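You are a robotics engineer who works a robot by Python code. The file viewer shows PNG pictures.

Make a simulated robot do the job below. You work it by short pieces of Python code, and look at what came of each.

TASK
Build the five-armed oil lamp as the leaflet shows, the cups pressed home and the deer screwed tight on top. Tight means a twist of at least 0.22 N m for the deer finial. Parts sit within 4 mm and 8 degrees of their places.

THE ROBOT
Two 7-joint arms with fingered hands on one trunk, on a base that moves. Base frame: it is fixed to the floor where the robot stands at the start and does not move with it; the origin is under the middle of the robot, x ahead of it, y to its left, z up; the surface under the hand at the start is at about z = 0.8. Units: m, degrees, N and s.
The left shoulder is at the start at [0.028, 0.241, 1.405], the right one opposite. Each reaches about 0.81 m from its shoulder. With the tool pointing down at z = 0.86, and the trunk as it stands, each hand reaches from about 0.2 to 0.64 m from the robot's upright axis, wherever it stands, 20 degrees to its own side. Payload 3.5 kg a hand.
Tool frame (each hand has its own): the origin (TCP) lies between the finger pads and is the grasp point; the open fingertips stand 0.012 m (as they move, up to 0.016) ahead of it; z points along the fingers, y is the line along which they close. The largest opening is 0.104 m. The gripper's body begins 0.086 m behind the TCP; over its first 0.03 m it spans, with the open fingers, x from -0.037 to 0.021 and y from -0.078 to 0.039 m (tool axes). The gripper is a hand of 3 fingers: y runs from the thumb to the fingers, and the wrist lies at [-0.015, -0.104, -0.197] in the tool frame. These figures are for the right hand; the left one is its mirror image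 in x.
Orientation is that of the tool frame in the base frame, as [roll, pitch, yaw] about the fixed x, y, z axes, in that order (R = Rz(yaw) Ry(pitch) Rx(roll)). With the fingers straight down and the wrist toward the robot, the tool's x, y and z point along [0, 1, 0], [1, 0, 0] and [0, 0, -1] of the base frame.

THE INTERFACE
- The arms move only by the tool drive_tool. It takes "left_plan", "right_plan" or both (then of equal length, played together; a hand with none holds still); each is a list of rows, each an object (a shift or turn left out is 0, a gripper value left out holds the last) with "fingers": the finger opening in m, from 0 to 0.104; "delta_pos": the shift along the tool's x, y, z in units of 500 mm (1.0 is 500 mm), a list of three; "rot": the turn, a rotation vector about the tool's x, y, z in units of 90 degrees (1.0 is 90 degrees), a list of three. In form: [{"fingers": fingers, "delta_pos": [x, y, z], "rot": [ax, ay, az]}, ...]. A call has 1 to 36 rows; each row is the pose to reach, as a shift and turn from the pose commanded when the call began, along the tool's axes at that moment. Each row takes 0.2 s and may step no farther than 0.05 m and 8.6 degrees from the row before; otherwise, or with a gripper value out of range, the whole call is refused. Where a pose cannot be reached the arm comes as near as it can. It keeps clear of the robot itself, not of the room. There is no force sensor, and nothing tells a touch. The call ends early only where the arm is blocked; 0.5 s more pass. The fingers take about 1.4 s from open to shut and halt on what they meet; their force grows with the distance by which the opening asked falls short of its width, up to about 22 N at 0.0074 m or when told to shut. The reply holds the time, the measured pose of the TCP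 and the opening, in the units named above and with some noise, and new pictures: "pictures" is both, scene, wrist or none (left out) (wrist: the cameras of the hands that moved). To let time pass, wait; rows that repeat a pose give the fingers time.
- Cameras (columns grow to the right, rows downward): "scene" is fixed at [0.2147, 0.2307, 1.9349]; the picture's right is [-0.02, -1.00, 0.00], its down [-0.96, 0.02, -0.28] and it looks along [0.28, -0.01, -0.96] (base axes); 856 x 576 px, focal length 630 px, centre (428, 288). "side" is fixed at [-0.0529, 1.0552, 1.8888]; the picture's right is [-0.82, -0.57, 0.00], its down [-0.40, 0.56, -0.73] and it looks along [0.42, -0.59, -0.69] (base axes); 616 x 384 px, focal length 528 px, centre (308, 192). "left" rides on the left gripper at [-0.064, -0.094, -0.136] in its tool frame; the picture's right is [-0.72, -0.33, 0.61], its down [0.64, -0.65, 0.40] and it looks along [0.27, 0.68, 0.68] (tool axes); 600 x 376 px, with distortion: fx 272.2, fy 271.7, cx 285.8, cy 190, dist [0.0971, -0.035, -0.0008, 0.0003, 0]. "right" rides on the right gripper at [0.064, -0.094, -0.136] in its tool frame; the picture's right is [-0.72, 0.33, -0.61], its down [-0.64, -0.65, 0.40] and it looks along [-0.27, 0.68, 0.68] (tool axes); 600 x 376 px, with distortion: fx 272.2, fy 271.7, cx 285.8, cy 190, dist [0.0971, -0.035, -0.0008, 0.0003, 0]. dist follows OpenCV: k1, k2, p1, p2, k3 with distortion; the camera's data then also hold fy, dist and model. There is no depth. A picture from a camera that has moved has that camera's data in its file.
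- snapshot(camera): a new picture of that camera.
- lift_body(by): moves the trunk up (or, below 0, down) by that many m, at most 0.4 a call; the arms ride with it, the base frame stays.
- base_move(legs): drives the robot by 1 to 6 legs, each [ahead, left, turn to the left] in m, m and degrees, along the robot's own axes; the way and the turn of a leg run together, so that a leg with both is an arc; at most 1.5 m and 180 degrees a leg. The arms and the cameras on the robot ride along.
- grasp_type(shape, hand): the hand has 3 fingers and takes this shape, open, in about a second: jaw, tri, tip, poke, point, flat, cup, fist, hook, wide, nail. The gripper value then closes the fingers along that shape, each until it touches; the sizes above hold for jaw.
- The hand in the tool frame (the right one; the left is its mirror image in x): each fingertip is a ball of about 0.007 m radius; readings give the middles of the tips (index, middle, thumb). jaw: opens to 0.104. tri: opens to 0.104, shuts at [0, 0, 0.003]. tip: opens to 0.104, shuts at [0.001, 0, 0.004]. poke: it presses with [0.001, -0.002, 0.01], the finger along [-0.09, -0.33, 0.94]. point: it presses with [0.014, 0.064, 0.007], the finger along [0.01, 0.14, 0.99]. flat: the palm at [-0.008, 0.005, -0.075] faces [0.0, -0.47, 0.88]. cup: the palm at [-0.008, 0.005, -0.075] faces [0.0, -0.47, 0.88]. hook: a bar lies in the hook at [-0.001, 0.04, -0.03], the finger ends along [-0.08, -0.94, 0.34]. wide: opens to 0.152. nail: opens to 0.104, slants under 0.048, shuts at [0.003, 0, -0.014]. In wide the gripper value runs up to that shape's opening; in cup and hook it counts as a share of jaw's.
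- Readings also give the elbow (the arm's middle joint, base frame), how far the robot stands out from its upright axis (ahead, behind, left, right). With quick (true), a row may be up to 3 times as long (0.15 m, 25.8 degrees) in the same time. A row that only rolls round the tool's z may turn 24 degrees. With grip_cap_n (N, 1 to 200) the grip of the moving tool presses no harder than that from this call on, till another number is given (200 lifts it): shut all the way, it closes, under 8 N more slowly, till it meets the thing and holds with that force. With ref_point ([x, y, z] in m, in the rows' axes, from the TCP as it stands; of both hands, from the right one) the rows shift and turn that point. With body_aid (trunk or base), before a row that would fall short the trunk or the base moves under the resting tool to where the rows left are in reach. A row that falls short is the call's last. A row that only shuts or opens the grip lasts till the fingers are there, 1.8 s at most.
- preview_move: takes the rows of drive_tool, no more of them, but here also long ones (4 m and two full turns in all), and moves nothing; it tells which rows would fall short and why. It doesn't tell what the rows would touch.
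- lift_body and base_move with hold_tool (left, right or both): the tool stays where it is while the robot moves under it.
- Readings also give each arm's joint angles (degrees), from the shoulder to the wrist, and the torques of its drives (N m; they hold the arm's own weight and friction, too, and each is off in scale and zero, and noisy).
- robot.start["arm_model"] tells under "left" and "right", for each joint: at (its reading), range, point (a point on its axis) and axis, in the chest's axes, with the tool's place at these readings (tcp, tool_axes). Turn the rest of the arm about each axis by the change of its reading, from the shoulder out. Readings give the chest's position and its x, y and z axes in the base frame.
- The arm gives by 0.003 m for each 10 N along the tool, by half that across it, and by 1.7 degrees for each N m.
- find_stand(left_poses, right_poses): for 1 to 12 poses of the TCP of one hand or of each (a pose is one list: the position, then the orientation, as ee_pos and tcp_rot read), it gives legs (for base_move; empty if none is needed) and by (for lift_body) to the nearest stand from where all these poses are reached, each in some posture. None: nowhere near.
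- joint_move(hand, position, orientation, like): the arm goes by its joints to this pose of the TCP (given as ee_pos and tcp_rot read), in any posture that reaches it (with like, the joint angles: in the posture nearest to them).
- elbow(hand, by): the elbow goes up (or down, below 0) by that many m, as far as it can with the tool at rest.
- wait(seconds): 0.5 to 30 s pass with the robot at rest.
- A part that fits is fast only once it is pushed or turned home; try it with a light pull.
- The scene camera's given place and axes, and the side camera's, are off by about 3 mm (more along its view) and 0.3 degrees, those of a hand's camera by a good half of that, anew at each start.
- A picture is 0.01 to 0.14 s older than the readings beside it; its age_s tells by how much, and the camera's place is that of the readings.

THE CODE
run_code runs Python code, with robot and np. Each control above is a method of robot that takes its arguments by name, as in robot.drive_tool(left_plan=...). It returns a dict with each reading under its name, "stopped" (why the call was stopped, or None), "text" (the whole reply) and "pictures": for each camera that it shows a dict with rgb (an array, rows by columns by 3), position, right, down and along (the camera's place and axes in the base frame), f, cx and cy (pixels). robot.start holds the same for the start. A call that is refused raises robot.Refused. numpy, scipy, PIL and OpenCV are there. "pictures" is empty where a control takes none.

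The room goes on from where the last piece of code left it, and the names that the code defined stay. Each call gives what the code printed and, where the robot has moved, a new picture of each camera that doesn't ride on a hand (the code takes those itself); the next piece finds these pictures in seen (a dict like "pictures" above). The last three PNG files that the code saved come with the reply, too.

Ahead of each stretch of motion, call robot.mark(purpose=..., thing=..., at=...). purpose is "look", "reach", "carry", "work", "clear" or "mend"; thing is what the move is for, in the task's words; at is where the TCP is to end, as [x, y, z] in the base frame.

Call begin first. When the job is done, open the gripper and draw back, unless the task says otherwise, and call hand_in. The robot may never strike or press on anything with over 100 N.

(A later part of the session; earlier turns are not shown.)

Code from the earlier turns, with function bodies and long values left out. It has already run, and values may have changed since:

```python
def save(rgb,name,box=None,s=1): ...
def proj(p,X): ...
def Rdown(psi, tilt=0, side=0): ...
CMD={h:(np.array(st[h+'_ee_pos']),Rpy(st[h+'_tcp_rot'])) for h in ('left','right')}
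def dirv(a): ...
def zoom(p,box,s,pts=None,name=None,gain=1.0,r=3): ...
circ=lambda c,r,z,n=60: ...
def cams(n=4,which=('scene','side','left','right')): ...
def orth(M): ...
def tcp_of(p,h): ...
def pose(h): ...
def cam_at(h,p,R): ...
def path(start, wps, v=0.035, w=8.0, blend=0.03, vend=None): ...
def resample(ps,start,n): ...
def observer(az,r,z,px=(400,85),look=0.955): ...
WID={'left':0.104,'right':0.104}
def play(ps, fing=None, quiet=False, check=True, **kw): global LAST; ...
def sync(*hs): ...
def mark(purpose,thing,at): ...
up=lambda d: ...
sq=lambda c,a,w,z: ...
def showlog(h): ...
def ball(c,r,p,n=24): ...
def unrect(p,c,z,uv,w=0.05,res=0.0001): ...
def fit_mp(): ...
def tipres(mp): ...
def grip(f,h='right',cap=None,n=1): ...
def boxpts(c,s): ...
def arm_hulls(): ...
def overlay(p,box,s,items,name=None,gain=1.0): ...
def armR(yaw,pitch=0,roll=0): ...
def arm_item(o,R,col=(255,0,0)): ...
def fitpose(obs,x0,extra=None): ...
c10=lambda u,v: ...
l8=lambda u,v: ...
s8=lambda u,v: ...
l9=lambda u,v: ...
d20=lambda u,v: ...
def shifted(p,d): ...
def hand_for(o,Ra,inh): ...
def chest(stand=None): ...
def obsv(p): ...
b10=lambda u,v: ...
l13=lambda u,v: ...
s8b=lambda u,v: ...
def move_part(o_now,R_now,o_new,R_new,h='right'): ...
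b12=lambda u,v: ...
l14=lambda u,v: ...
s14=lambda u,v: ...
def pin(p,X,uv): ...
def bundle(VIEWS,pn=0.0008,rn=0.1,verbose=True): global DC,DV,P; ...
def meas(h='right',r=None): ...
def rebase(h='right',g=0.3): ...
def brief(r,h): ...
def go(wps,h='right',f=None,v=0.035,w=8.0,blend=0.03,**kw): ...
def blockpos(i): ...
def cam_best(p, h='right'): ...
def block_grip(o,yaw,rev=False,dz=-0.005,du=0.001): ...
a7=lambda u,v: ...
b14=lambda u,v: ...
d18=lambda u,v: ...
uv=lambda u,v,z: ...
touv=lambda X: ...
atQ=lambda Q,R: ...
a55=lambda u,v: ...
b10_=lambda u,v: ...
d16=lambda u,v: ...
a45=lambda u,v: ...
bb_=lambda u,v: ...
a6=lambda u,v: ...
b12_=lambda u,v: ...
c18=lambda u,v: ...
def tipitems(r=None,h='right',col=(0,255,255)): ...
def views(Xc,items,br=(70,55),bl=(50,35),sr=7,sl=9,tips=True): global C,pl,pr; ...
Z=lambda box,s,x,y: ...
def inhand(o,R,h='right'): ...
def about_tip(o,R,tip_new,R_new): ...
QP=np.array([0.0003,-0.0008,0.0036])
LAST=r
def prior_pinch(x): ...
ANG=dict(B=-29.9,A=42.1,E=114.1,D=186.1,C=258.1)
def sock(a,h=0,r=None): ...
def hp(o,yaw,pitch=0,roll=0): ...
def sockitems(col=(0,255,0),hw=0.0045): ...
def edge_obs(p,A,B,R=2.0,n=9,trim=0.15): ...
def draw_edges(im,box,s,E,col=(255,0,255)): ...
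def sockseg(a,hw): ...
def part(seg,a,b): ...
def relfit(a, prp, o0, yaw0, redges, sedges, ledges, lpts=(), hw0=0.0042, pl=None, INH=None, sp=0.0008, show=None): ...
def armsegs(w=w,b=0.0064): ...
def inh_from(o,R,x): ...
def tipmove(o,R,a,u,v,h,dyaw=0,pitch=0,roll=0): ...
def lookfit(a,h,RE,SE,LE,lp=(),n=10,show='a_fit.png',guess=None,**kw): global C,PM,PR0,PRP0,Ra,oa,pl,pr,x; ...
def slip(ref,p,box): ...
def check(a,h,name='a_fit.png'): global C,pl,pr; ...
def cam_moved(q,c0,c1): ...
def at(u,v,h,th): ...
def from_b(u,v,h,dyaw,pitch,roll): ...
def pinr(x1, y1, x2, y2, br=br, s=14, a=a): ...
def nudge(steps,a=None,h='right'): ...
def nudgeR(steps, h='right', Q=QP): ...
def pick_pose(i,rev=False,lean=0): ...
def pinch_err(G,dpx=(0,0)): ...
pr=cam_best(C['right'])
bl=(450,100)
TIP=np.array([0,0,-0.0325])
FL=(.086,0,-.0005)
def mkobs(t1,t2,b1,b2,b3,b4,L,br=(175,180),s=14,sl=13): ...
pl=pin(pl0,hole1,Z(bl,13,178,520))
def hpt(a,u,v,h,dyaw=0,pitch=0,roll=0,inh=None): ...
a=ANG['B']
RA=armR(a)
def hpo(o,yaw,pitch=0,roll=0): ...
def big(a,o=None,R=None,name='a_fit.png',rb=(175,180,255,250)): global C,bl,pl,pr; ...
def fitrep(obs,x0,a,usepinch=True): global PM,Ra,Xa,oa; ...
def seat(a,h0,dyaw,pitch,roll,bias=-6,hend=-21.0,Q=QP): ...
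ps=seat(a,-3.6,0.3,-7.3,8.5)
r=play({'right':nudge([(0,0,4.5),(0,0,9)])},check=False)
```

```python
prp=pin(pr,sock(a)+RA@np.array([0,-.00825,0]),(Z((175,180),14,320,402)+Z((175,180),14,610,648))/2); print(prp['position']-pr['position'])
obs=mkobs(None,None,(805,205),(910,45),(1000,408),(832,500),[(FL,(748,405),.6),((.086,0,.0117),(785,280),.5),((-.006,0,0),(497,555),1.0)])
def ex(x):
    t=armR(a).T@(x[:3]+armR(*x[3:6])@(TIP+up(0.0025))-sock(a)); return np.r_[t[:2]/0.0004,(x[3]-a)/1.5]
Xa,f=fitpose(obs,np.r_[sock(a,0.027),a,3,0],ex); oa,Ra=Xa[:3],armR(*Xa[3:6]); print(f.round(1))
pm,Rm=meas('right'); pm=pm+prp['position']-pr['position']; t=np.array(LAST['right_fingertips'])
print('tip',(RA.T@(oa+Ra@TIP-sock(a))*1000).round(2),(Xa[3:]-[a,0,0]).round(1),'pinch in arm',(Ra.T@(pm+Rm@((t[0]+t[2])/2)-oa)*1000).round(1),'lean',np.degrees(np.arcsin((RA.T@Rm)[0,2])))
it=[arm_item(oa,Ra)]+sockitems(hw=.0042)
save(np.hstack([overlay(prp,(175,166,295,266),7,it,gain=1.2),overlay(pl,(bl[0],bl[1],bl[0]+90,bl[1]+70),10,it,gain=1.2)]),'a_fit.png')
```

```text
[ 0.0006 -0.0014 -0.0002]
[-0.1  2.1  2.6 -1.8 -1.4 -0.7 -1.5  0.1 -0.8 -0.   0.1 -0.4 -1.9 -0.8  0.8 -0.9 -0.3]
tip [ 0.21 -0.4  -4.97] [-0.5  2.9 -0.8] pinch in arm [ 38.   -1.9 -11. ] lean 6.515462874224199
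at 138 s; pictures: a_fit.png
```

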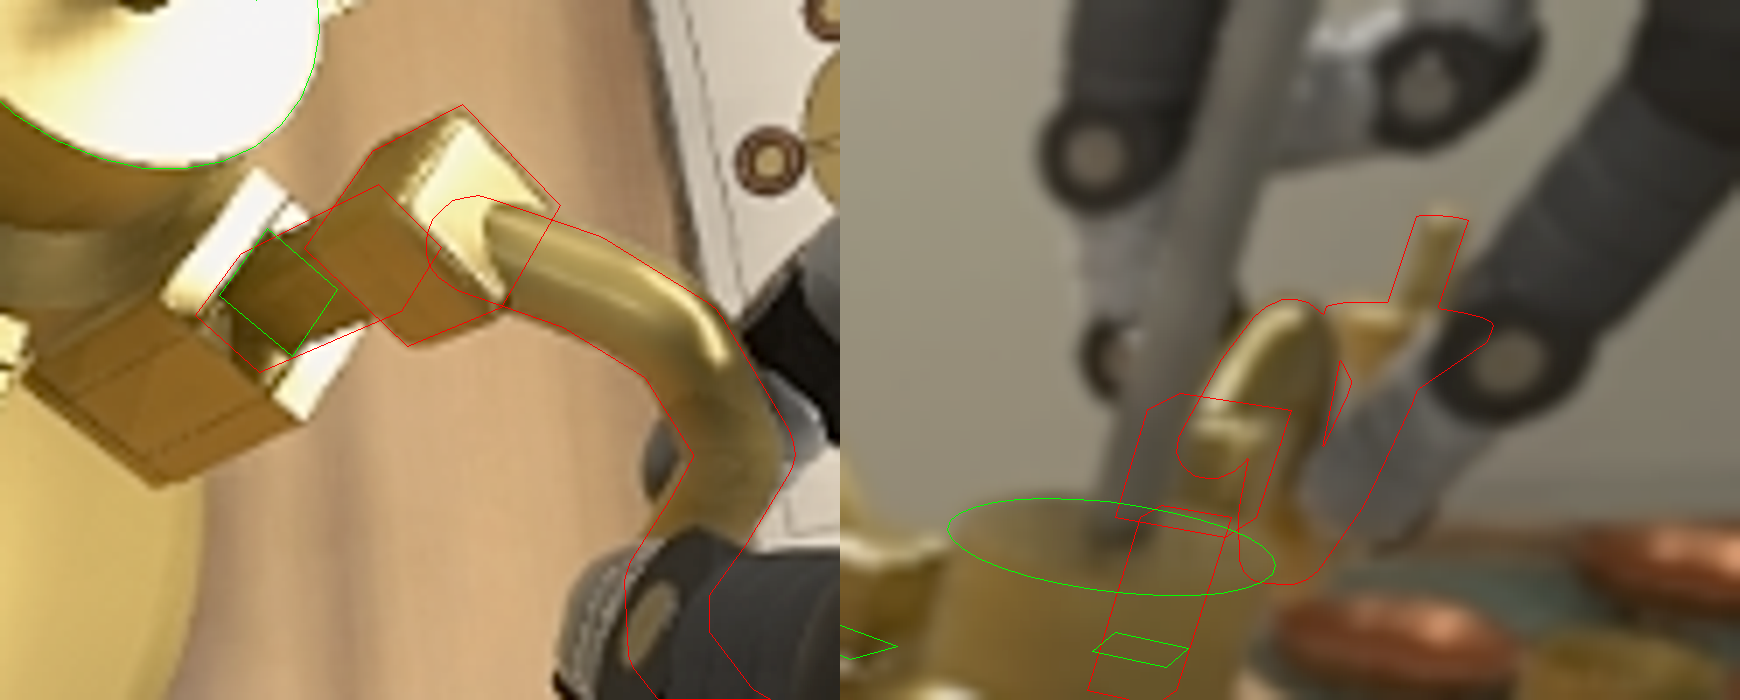

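```python
ps=[tipmove(oa,Ra,a,-0.2,-0.5,-5.2,-0.3,0.5,-0.4),tipmove(oa,Ra,a,-0.6,-0.9,-6.5,0,-1.5,0),tipmove(oa,Ra,a,-0.8,-1.2,-9.5,0,-1.5,0),tipmove(oa,Ra,a,-0.8,-1.2,-13,0,-1.5,0)]
r=play({'right':ps},check=False)
big(a,sock(a,0.0325-0.013),armR(a,-1.5))
```

```text
right t 139.4 pos [0.4711 0.2945 0.941 ] err mm [ 1.1 -0.3  1.8] rot err [ 0.13  0.01 -0.21] w 0.0096 elbow [0.3254, -0.0379, 1.0313] q [7.6, 26.3, -19.2, 125.0, 10.0, -81.7, 10.4] tq [6.1, 3.13, 2.52, 5.31, -0.13, 0.82, 0.18] chest z 1.3056
at 139 s; pictures: scene, side, a_right.png, a_left.png, a_fit.png
```

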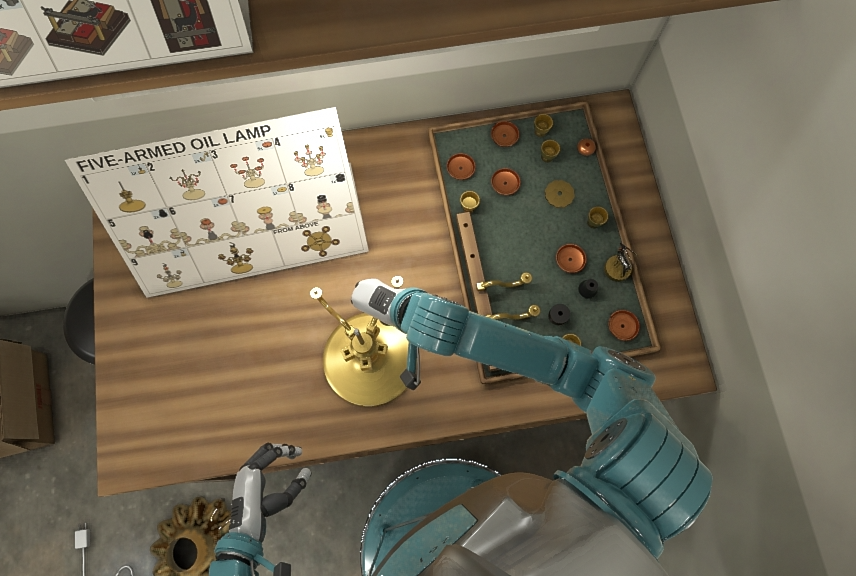

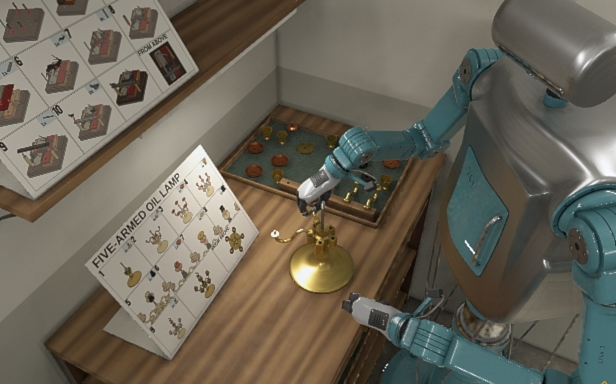

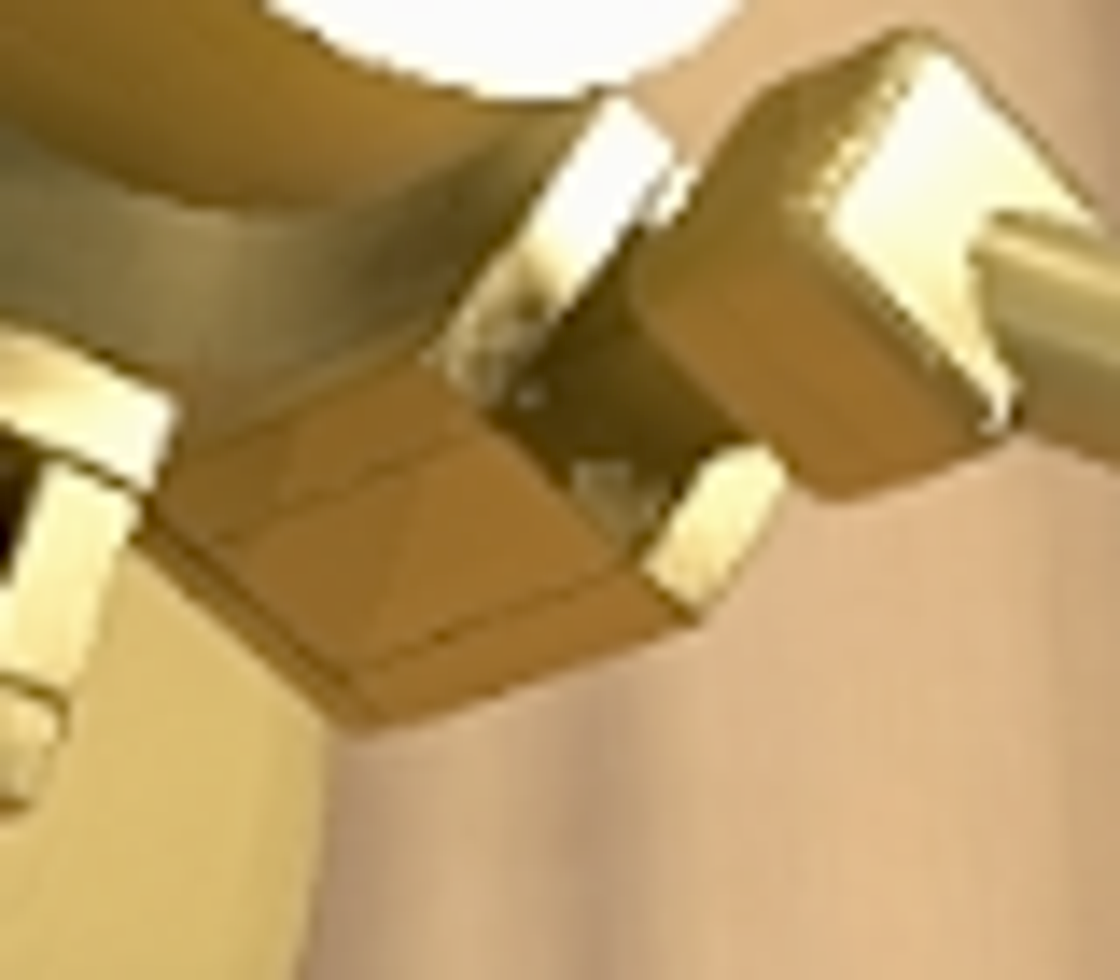

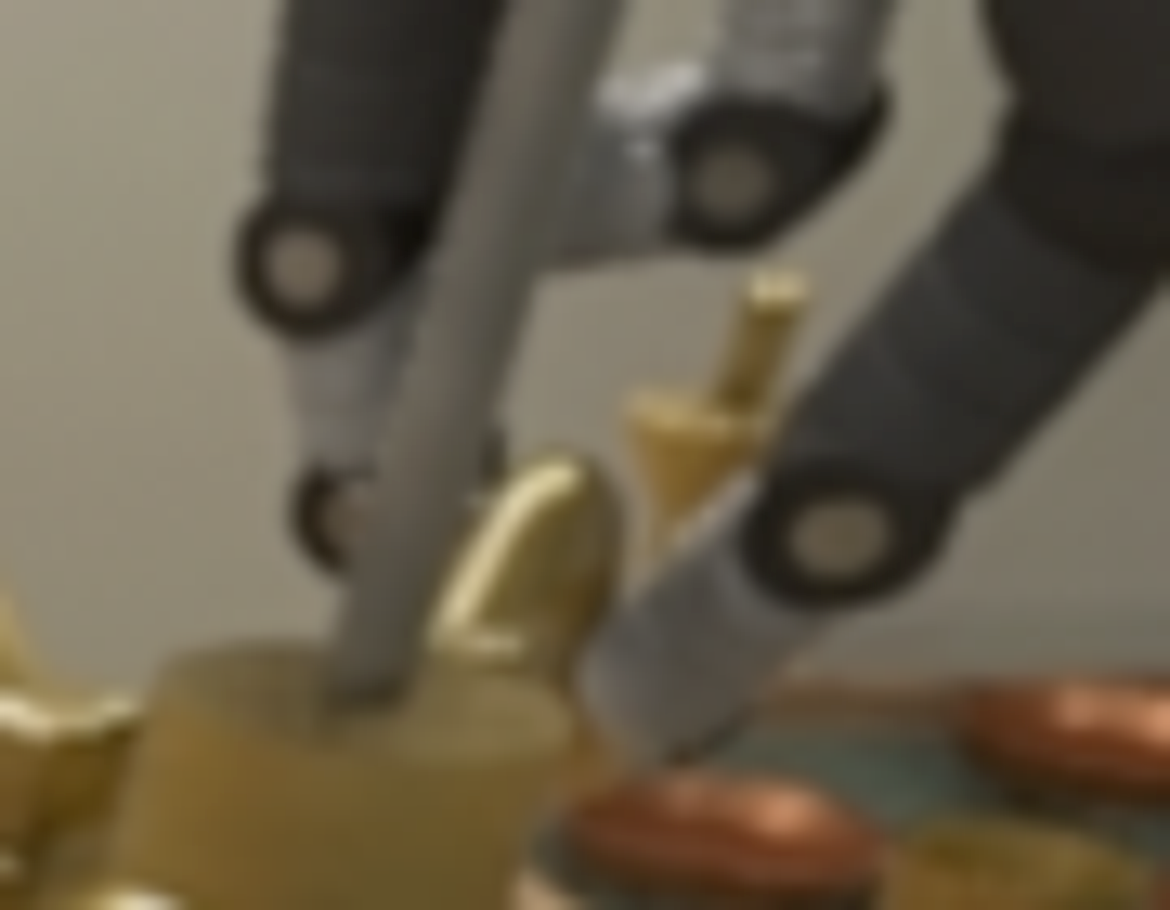

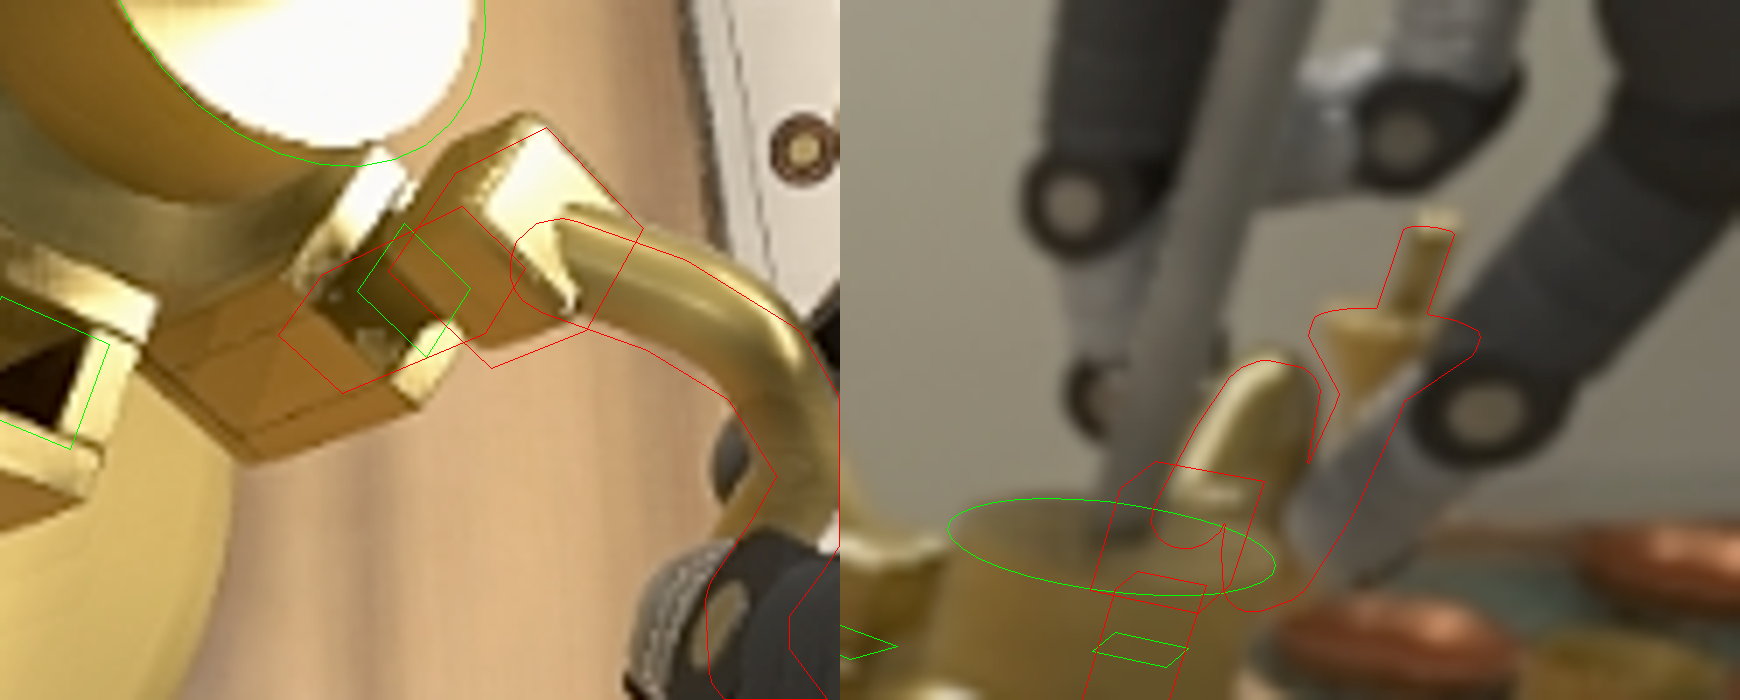

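```python
r=play({'right':nudge([(-0.15,0,-2.5),(-0.3,0,-5.3),(-0.3,0,-8)])},check=False)
big(a,sock(a,0.0125),armR(a,-1))
```

```text
right t 140.5 pos [0.4699 0.2949 0.932 ] err mm [ 0.2 -0.1  0.8] rot err [ 0.13  0.15 -0.16] w 0.0074 elbow [0.3203, -0.0389, 1.0304] q [6.7, 26.0, -19.7, 123.8, 9.2, -79.8, 10.6] tq [6.6, 4.69, 3.82, 4.99, -0.7, 0.62, 0.07] chest z 1.3056
at 141 s; pictures: scene, side, a_right.png, a_left.png, a_fit.png
```

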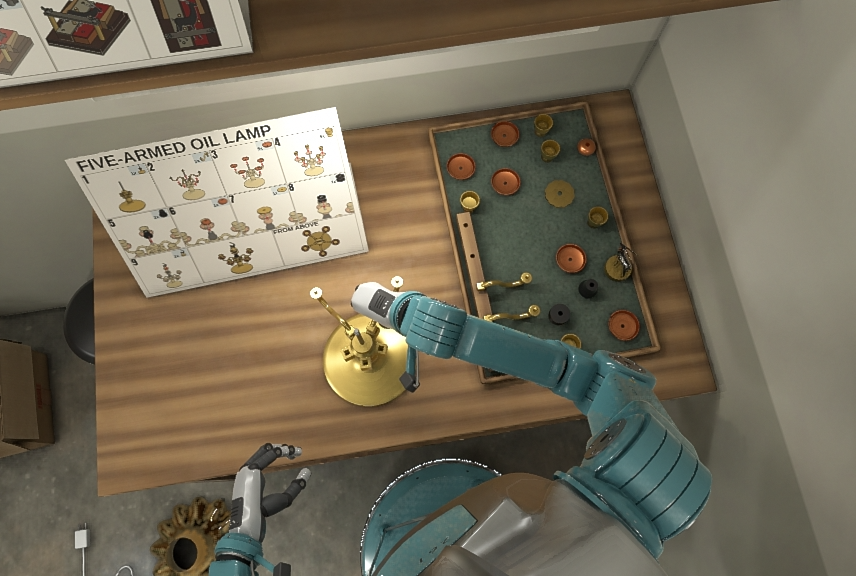

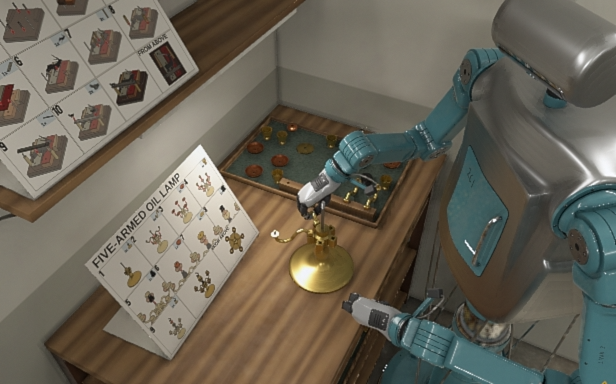

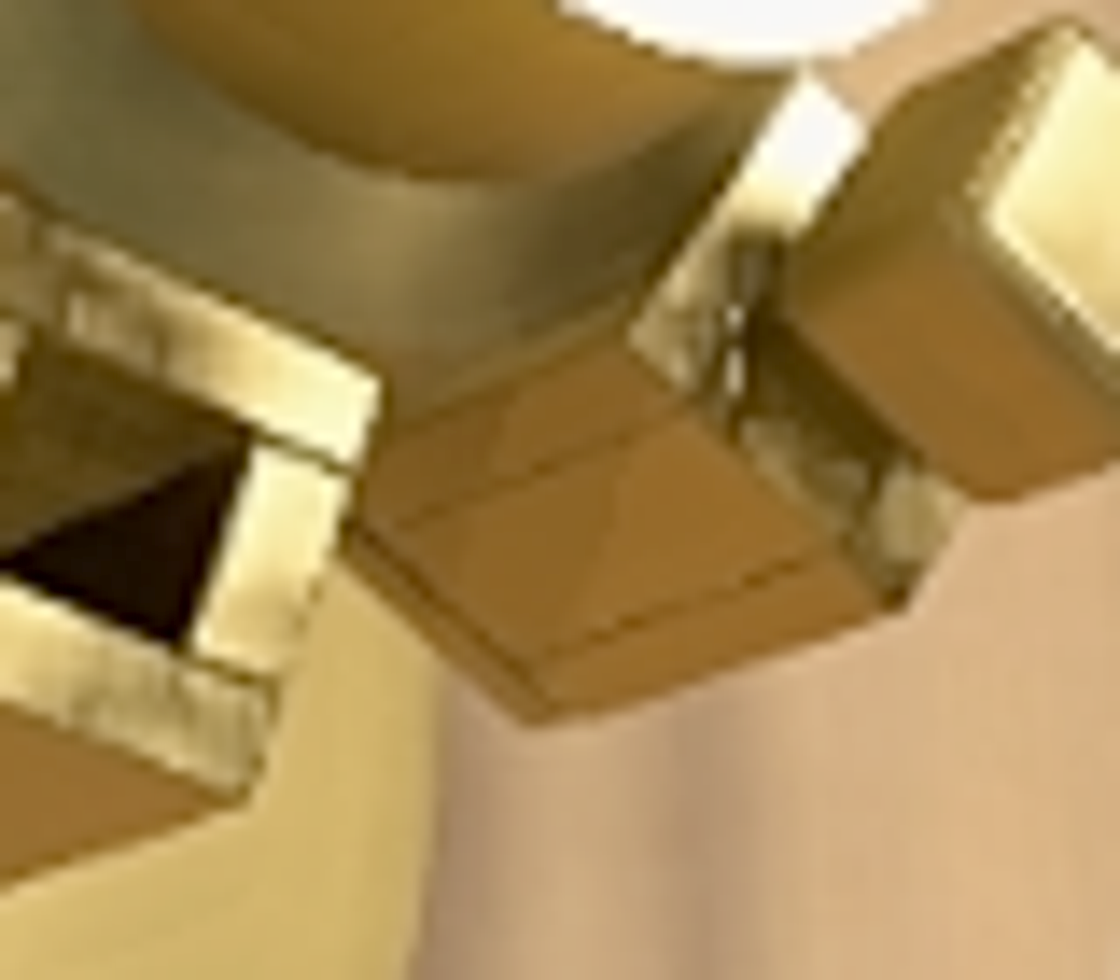

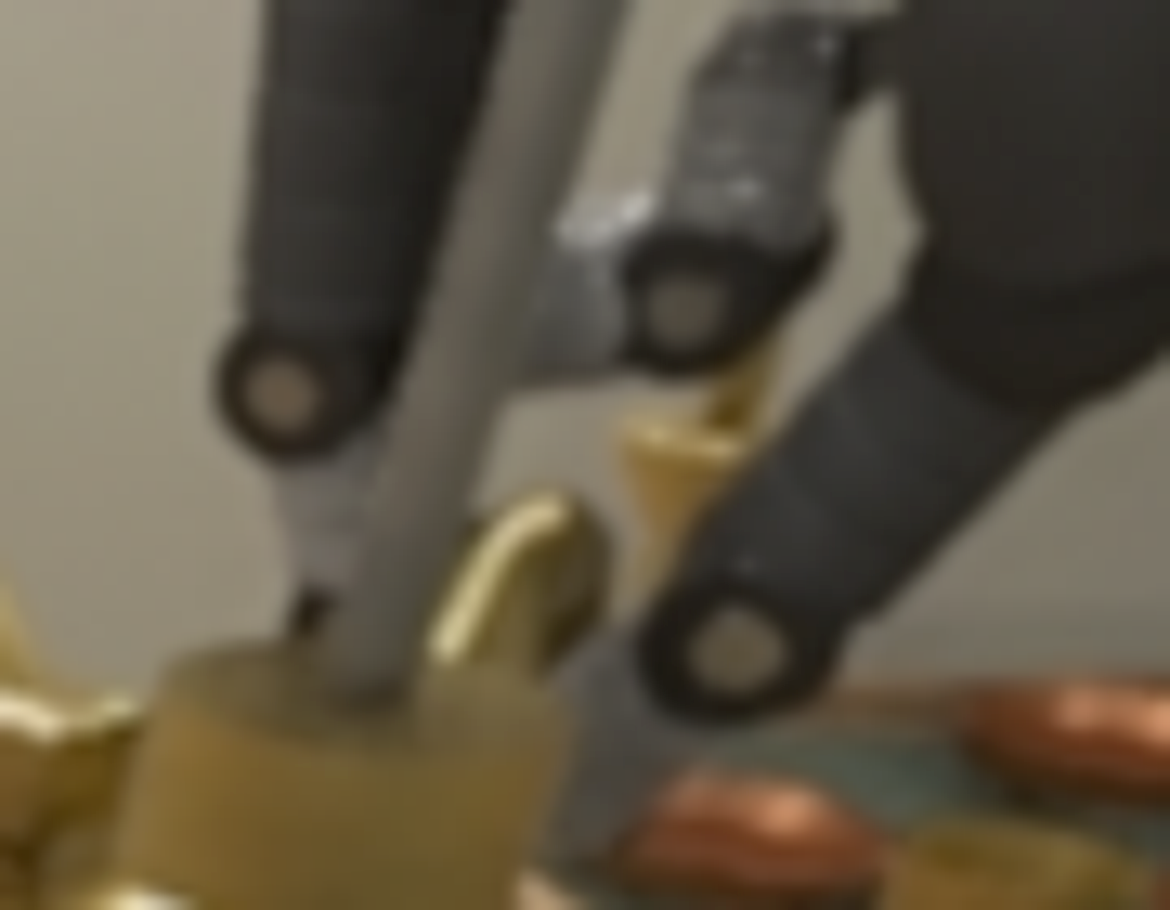

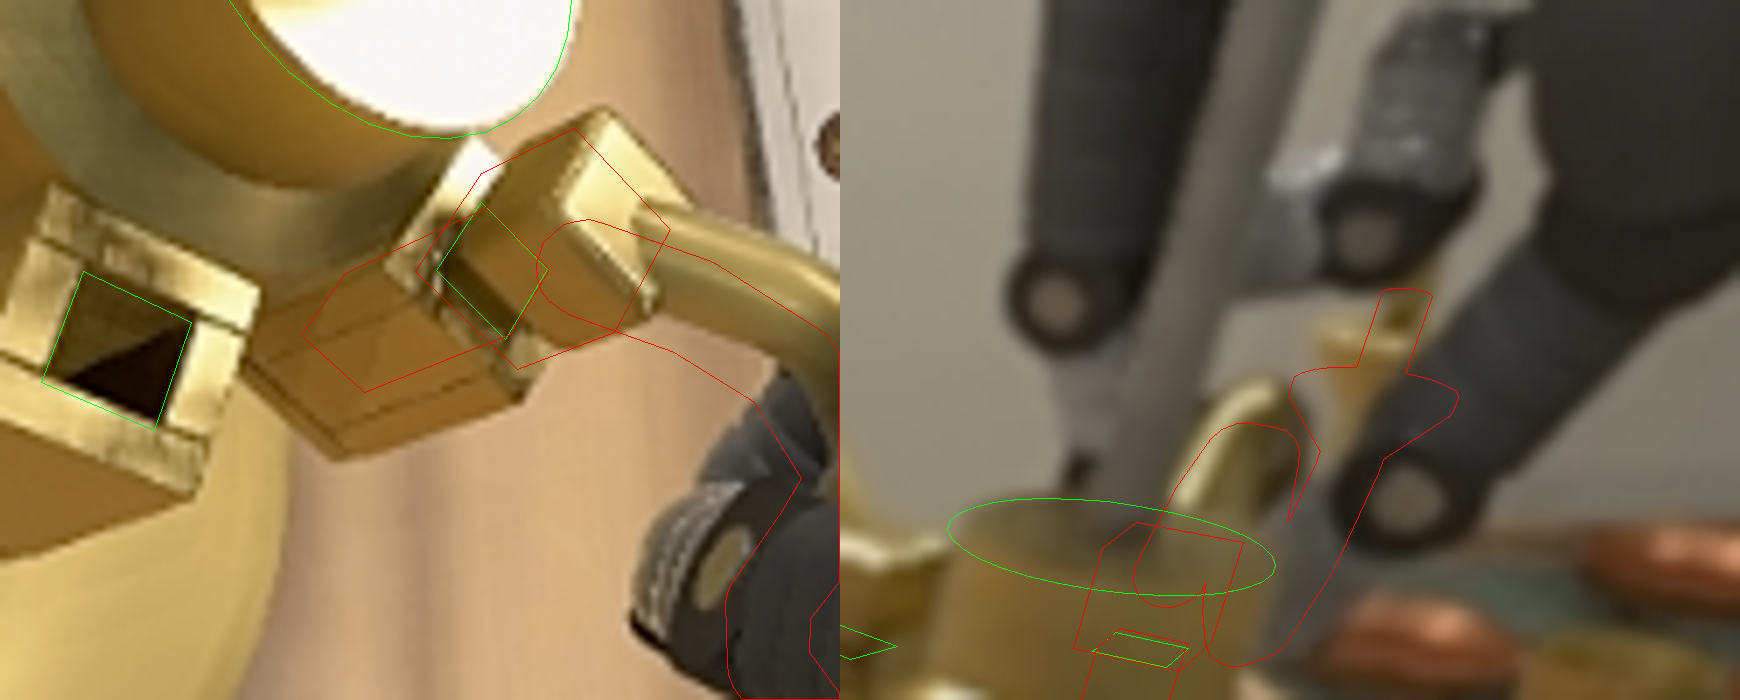

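```python
ZSEAT=0.9414
def push_home(a,rev=False,over=0.003,u=-1.5,v=0.0):
    RA=armR(a); Rp=Rdown(a-90,0,-12) if rev else Rdown(a+90,0,12)
    QT_=np.array([0.0005,-0.0005,0.0035])
    def at(uu,hh): return (np.r_[(sock(a)+RA@np.array([uu,v,0])/1000)[:2],ZSEAT+0.007+hh]-Rp@QT_,Rp)
    p0,R0=CMD['right']
    Rmid=Rdown(a-90,0,-3) if rev else Rdown(a+90,0,3)
    mark('work','arm (push home)',at(u,-over)[0])
    r=play({'right':[(p0,R0)]},{'right':[0.022]},check=False)
    ps=path(CMD['right'],[(at(38,0.027)[0],Rmid),at(8,0.027),at(u,0.016)],v=0.018,w=7,blend=0.008)
    n=len(ps); ps+=[at(u,0.009),at(u,0.004),at(u,0.0),at(u,-over)]
    F=[0.022]*(n//2)+list(np.linspace(0.022,0,n-n//2+1)[1:])+[0.0]*4
    r=play({'right':ps},{'right':F}); print(r['right_fingertips']); return r
r=push_home(a)
C=cams(6); pr=cam_best(C['right']); pl=obsv(C['left'])
zoom(pr,(205,185,335,295),8,name='a_right.png',gain=1.3)
save(overlay(pl,(320,70,470,160),9,[arm_item(sock(x_,0.0122),armR(x_,-1)) for x_ in (ANG['A'],ANG['B'])]+sockitems(hw=.0042),gain=1.2),'a_fit.png')
```

```text
right t 141.9 pos [0.4713 0.2946 0.932 ] err mm [ 1.6 -0.4  0.8] rot err [ 0.14  0.01 -0.19] w 0.021 elbow [0.319, -0.0417, 1.0309] q [6.8, 26.1, -19.6, 123.8, 9.2, -79.8, 10.5] tq [6.14, 2.91, 2.44, 5.21, -0.06, 0.62, 0.18] chest z 1.3056 
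right t 144.6 pos [0.4394 0.313  0.9546] err mm [ 0.2 -0.5  5.9] rot err [ 0.21 -0.38 -0.23] w 0.0 elbow [0.3211, -0.032, 1.0312] q [7.4, 24.1, -9.1, 122.2, 34.1, -80.8, 10.9] tq [4.03, 4.08, 1.15, 2.13, -0.2, -0.06, 0.07] chest z 1.3047 
[[0.001, 0.0033, 0.0037], [-0.0092, -0.0029, -0.0519], [0.0003, -0.0048, 0.0032]]
at 145 s; pictures: scene, side, a_right.png, a_fit.png
```

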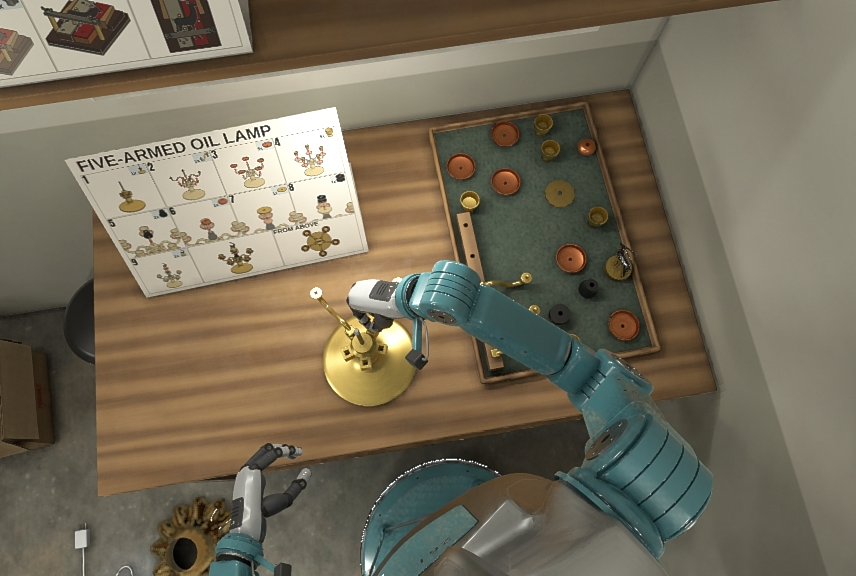

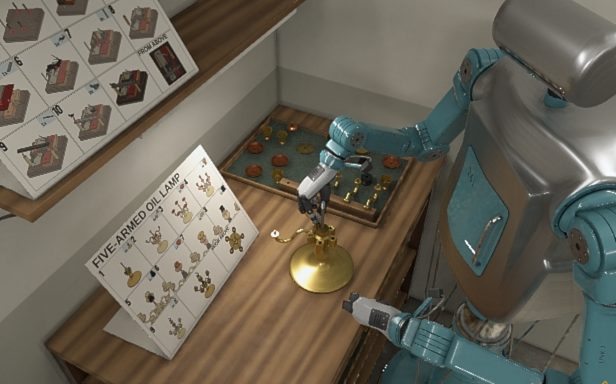

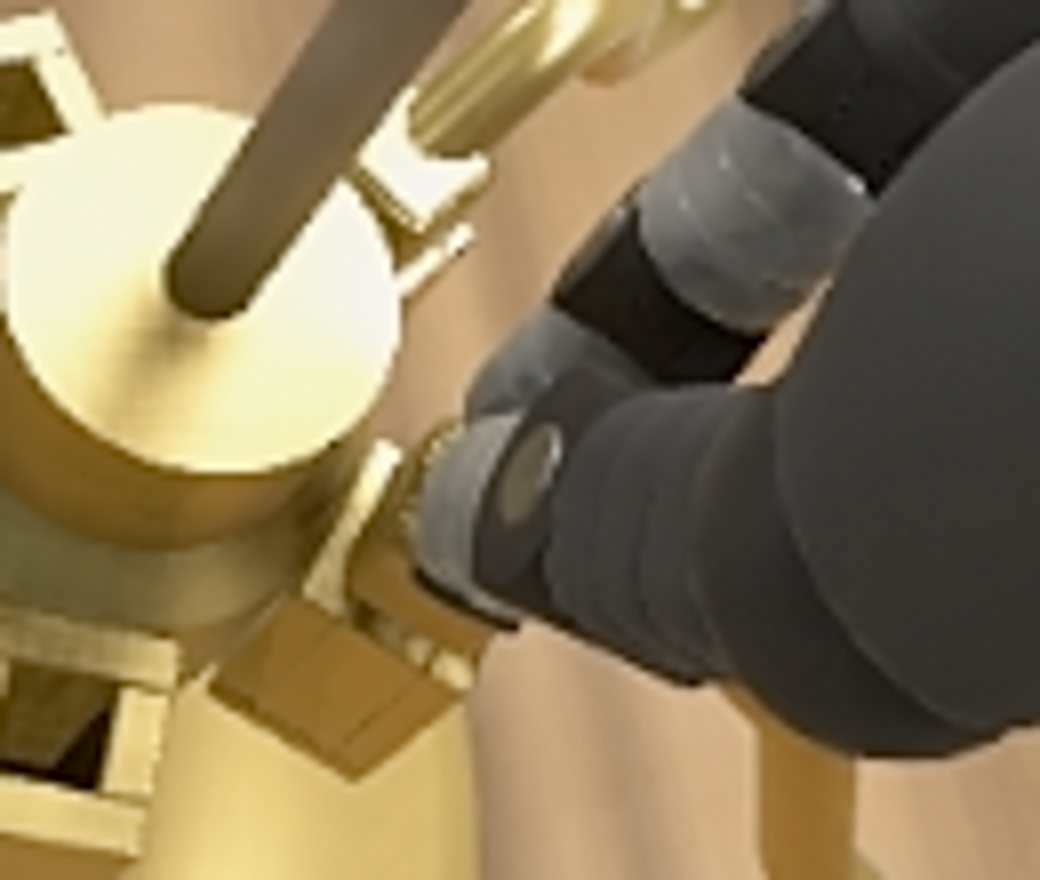

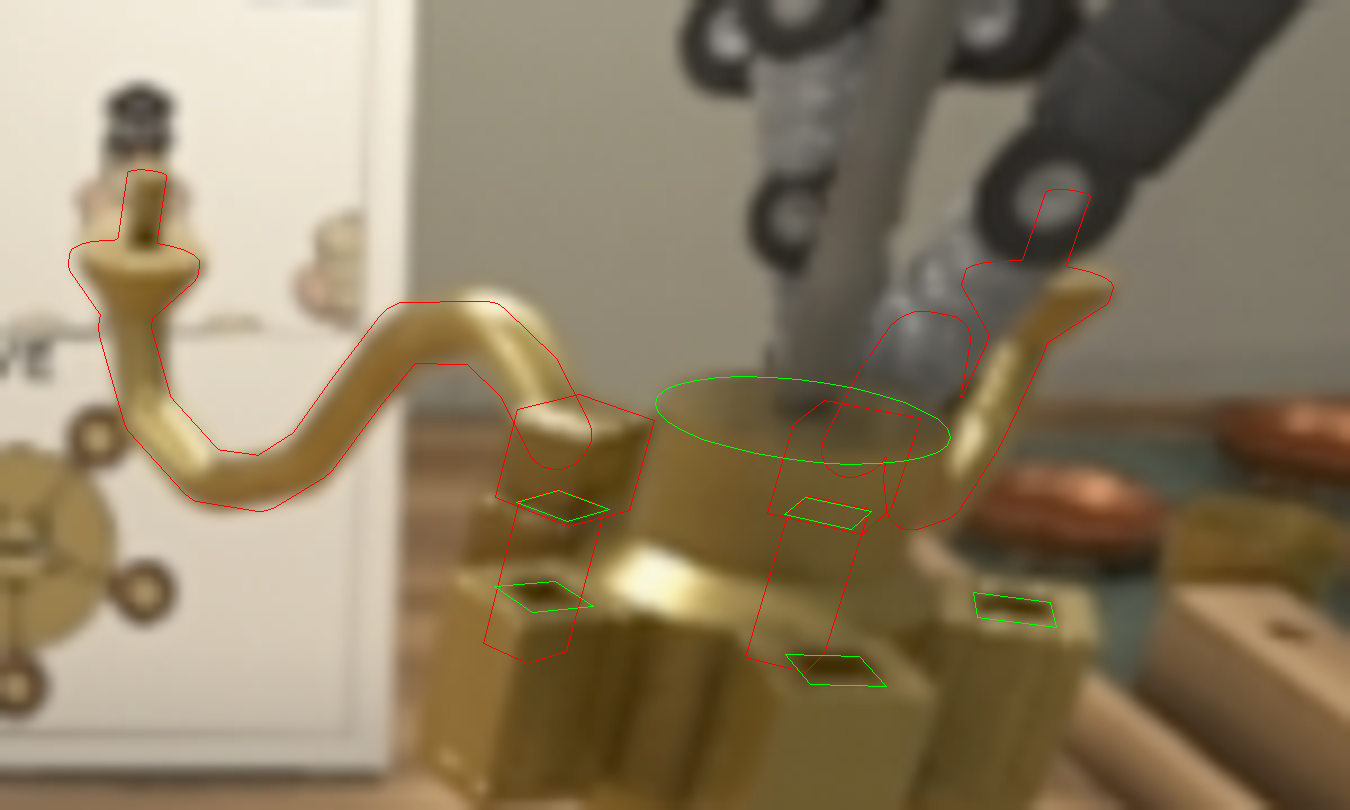

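```python
def to_pick(i,a_from,rev=False,lean=4,mid=None,bias=np.zeros(3)):
    o,R,G,(pg,Rg)=pick_pose(i,rev,lean); p0,R0=CMD['right']; pg=pg+bias
    mark('reach','arm',pg)
    wps=[(p0+up(0.035)+0.008*dirv(a_from),R0)]+(mid or [])+[(pg+up(0.07),Rg),(pg+up(0.025),Rg),(pg,Rg)]
    ps=path(CMD['right'],wps,v=0.035,w=8,blend=0.025); n=len(ps)
    F=[WID['right']]*2+[0.011,0.022]+[0.022]*(n-4) if WID['right']<0.01 else [0.022]*n
    r=play({'right':ps},{'right':F}); print(n,r['right_fingertips'])
    views(G,[arm_item(o+up(0.0012),R)],br=(70,55),bl=(50,32),sr=7,sl=10)
    return o,R,G
o1,R1,G1=to_pick(3,a,mid=[(sock(-52,0.055,0.15),Rdown(35,0,6))],bias=np.array([0,0.001,0.]))
```

```text
right t 147.6 pos [0.5398 0.0893 0.8417] err mm [-0.4  2.   1.7] rot err [-0.01  0.11  0.13] w 0.0221 elbow [0.2076, -0.1102, 1.0314] q [-19.4, 17.7, 17.5, 115.5, 8.9, -62.2, 29.9] tq [1.25, 4.62, 2.18, 5.92, -0.07, 0.69, 0.18] chest z 1.3051 
13 [[-0.0003, 0.0172, 0.0039], [-0.0086, -0.004, -0.0469], [0.0003, -0.0187, 0.0021]]
right box (203, 193, 343, 303) 7
left box (485, 139, 585, 203) 10
at 148 s; pictures: scene, side, a_right.png, a_left.png
```

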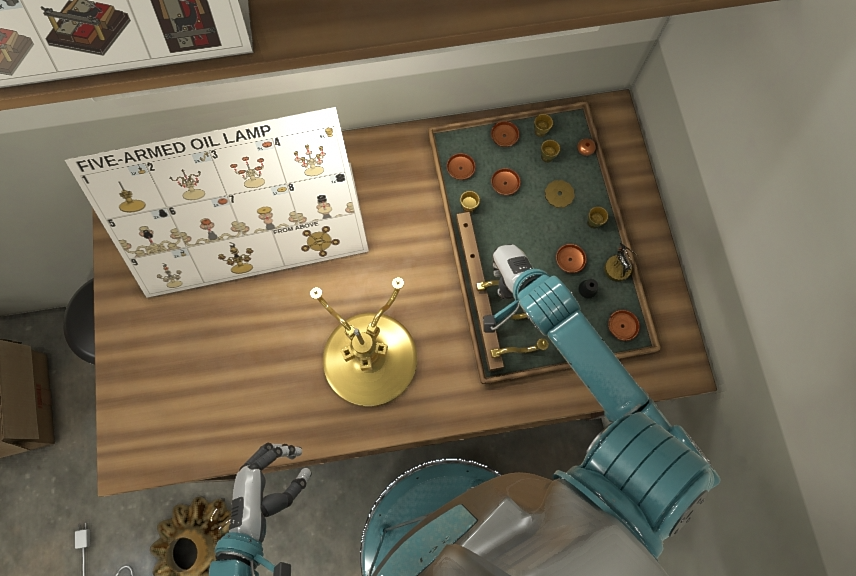

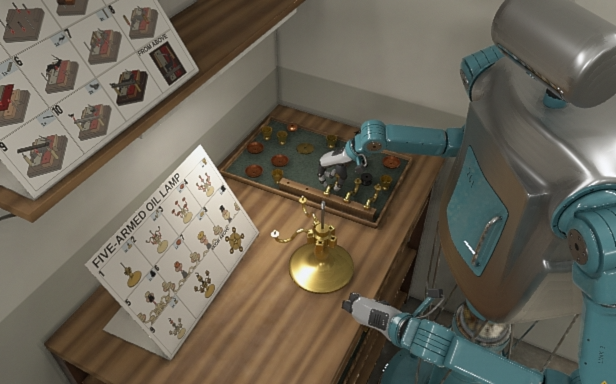

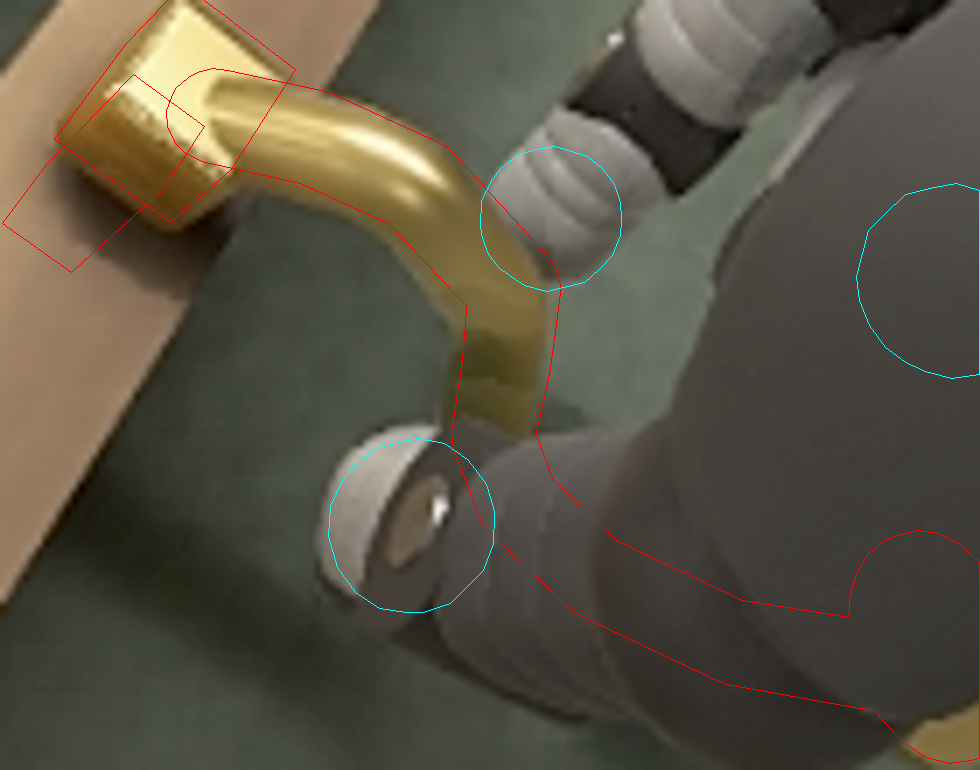

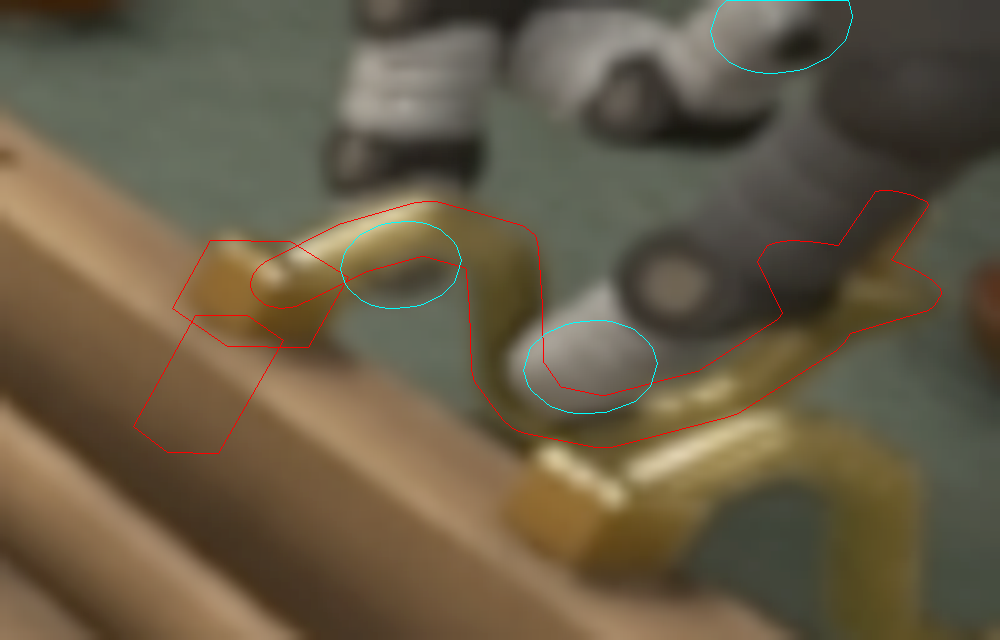

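```python
def pinch_lift(G,dpx):
    global C,pr,pl
    e=pinch_err(G,dpx); p0,R0=CMD['right']; p1=p0+e
    mark('reach','arm',p1)
    r=play({'right':[(p1,R0),(p1,R0)]},{'right':[0.018,0.012]},check=False)
    r=grip(0.0,cap=9)
    ps=[(p1+up(d),R0) for d in (0.003,0.008,0.015,0.023,0.030)]
    mark('carry','arm',ps[-1][0])
    r=play({'right':ps},check=False); print(r['right_fingertips'])
    C=cams(8); pr=cam_best(C['right']); pl=obsv(C['left'])
def liftviews(o,R,rb=(175,180,255,250)):
    global bl
    c=proj(pl,o+R@np.array([.043,0,.018]))[0].astype(int); bx=(min(510,c[0]-45),c[1]-32,min(600,c[0]+45),c[1]+33); bl=bx[:2]
    zoom(pr,rb,14,name='a_right.png',gain=1.3); zoom(pl,bx,13,name='a_left.png',gain=1.2)
    it=[arm_item(o+up(0.0315),R),((0,255,0),[circ(o[:2],.0045,.836,20)],1)]
    save(np.hstack([overlay(pr,(185,176,355,306),5,it+tipitems(),gain=1.2),overlay(pl,bx,10,it,gain=1.2)]),'a_fit.png')
pinch_lift(G1,(-0.4,0.5)); liftviews(o1,R1)
```

```text
G - pinch, tool mm [-3.2 -0.4  1.7]
right t 148.9 pos [0.5396 0.0867 0.839 ] err mm [-0.8  2.4  1. ] rot err [-0.07  0.16  0.1 ] w 0.0138 elbow [0.2067, -0.1115, 1.0342] q [-19.9, 17.8, 17.8, 115.1, 9.2, -61.4, 29.8] tq [2.07, 5.0, 2.35, 5.6, -0.07, 0.81, 0.18] chest z 1.3051 
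right t 149.7 pos [0.5397 0.0868 0.8393] err mm [-0.8  2.5  1.3] rot err [-0.05  0.1   0.09] w 0.0104 elbow [0.2067, -0.1115, 1.0342] q [-19.9, 17.8, 17.8, 115.2, 9.2, -61.5, 29.8] tq [1.59, 5.31, 2.37, 5.78, -0.04, 0.61, 0.17] chest z 1.3051 
tips [[0.0009, 0.0083, 0.0033], [-0.0094, -0.0032, -0.056], [-0.0003, -0.0098, 0.0021]]
right t 151.1 pos [0.5396 0.0837 0.8692] err mm [-0.8 -0.5  1.2] rot err [-0.01  0.15  0.11] w 0.011 elbow [0.2122, -0.1193, 1.0356] q [-20.4, 19.3, 19.8, 120.5, 11.4, -66.9, 30.0] tq [1.39, 6.12, 2.6, 5.82, 0.04, 0.7, 0.19] chest z 1.3051 
[[0.0009, 0.0083, 0.0033], [-0.0093, -0.0033, -0.0575], [-0.0003, -0.0098, 0.0021]]
at 151 s; pictures: scene, side, a_right.png, a_left.png, a_fit.png
```

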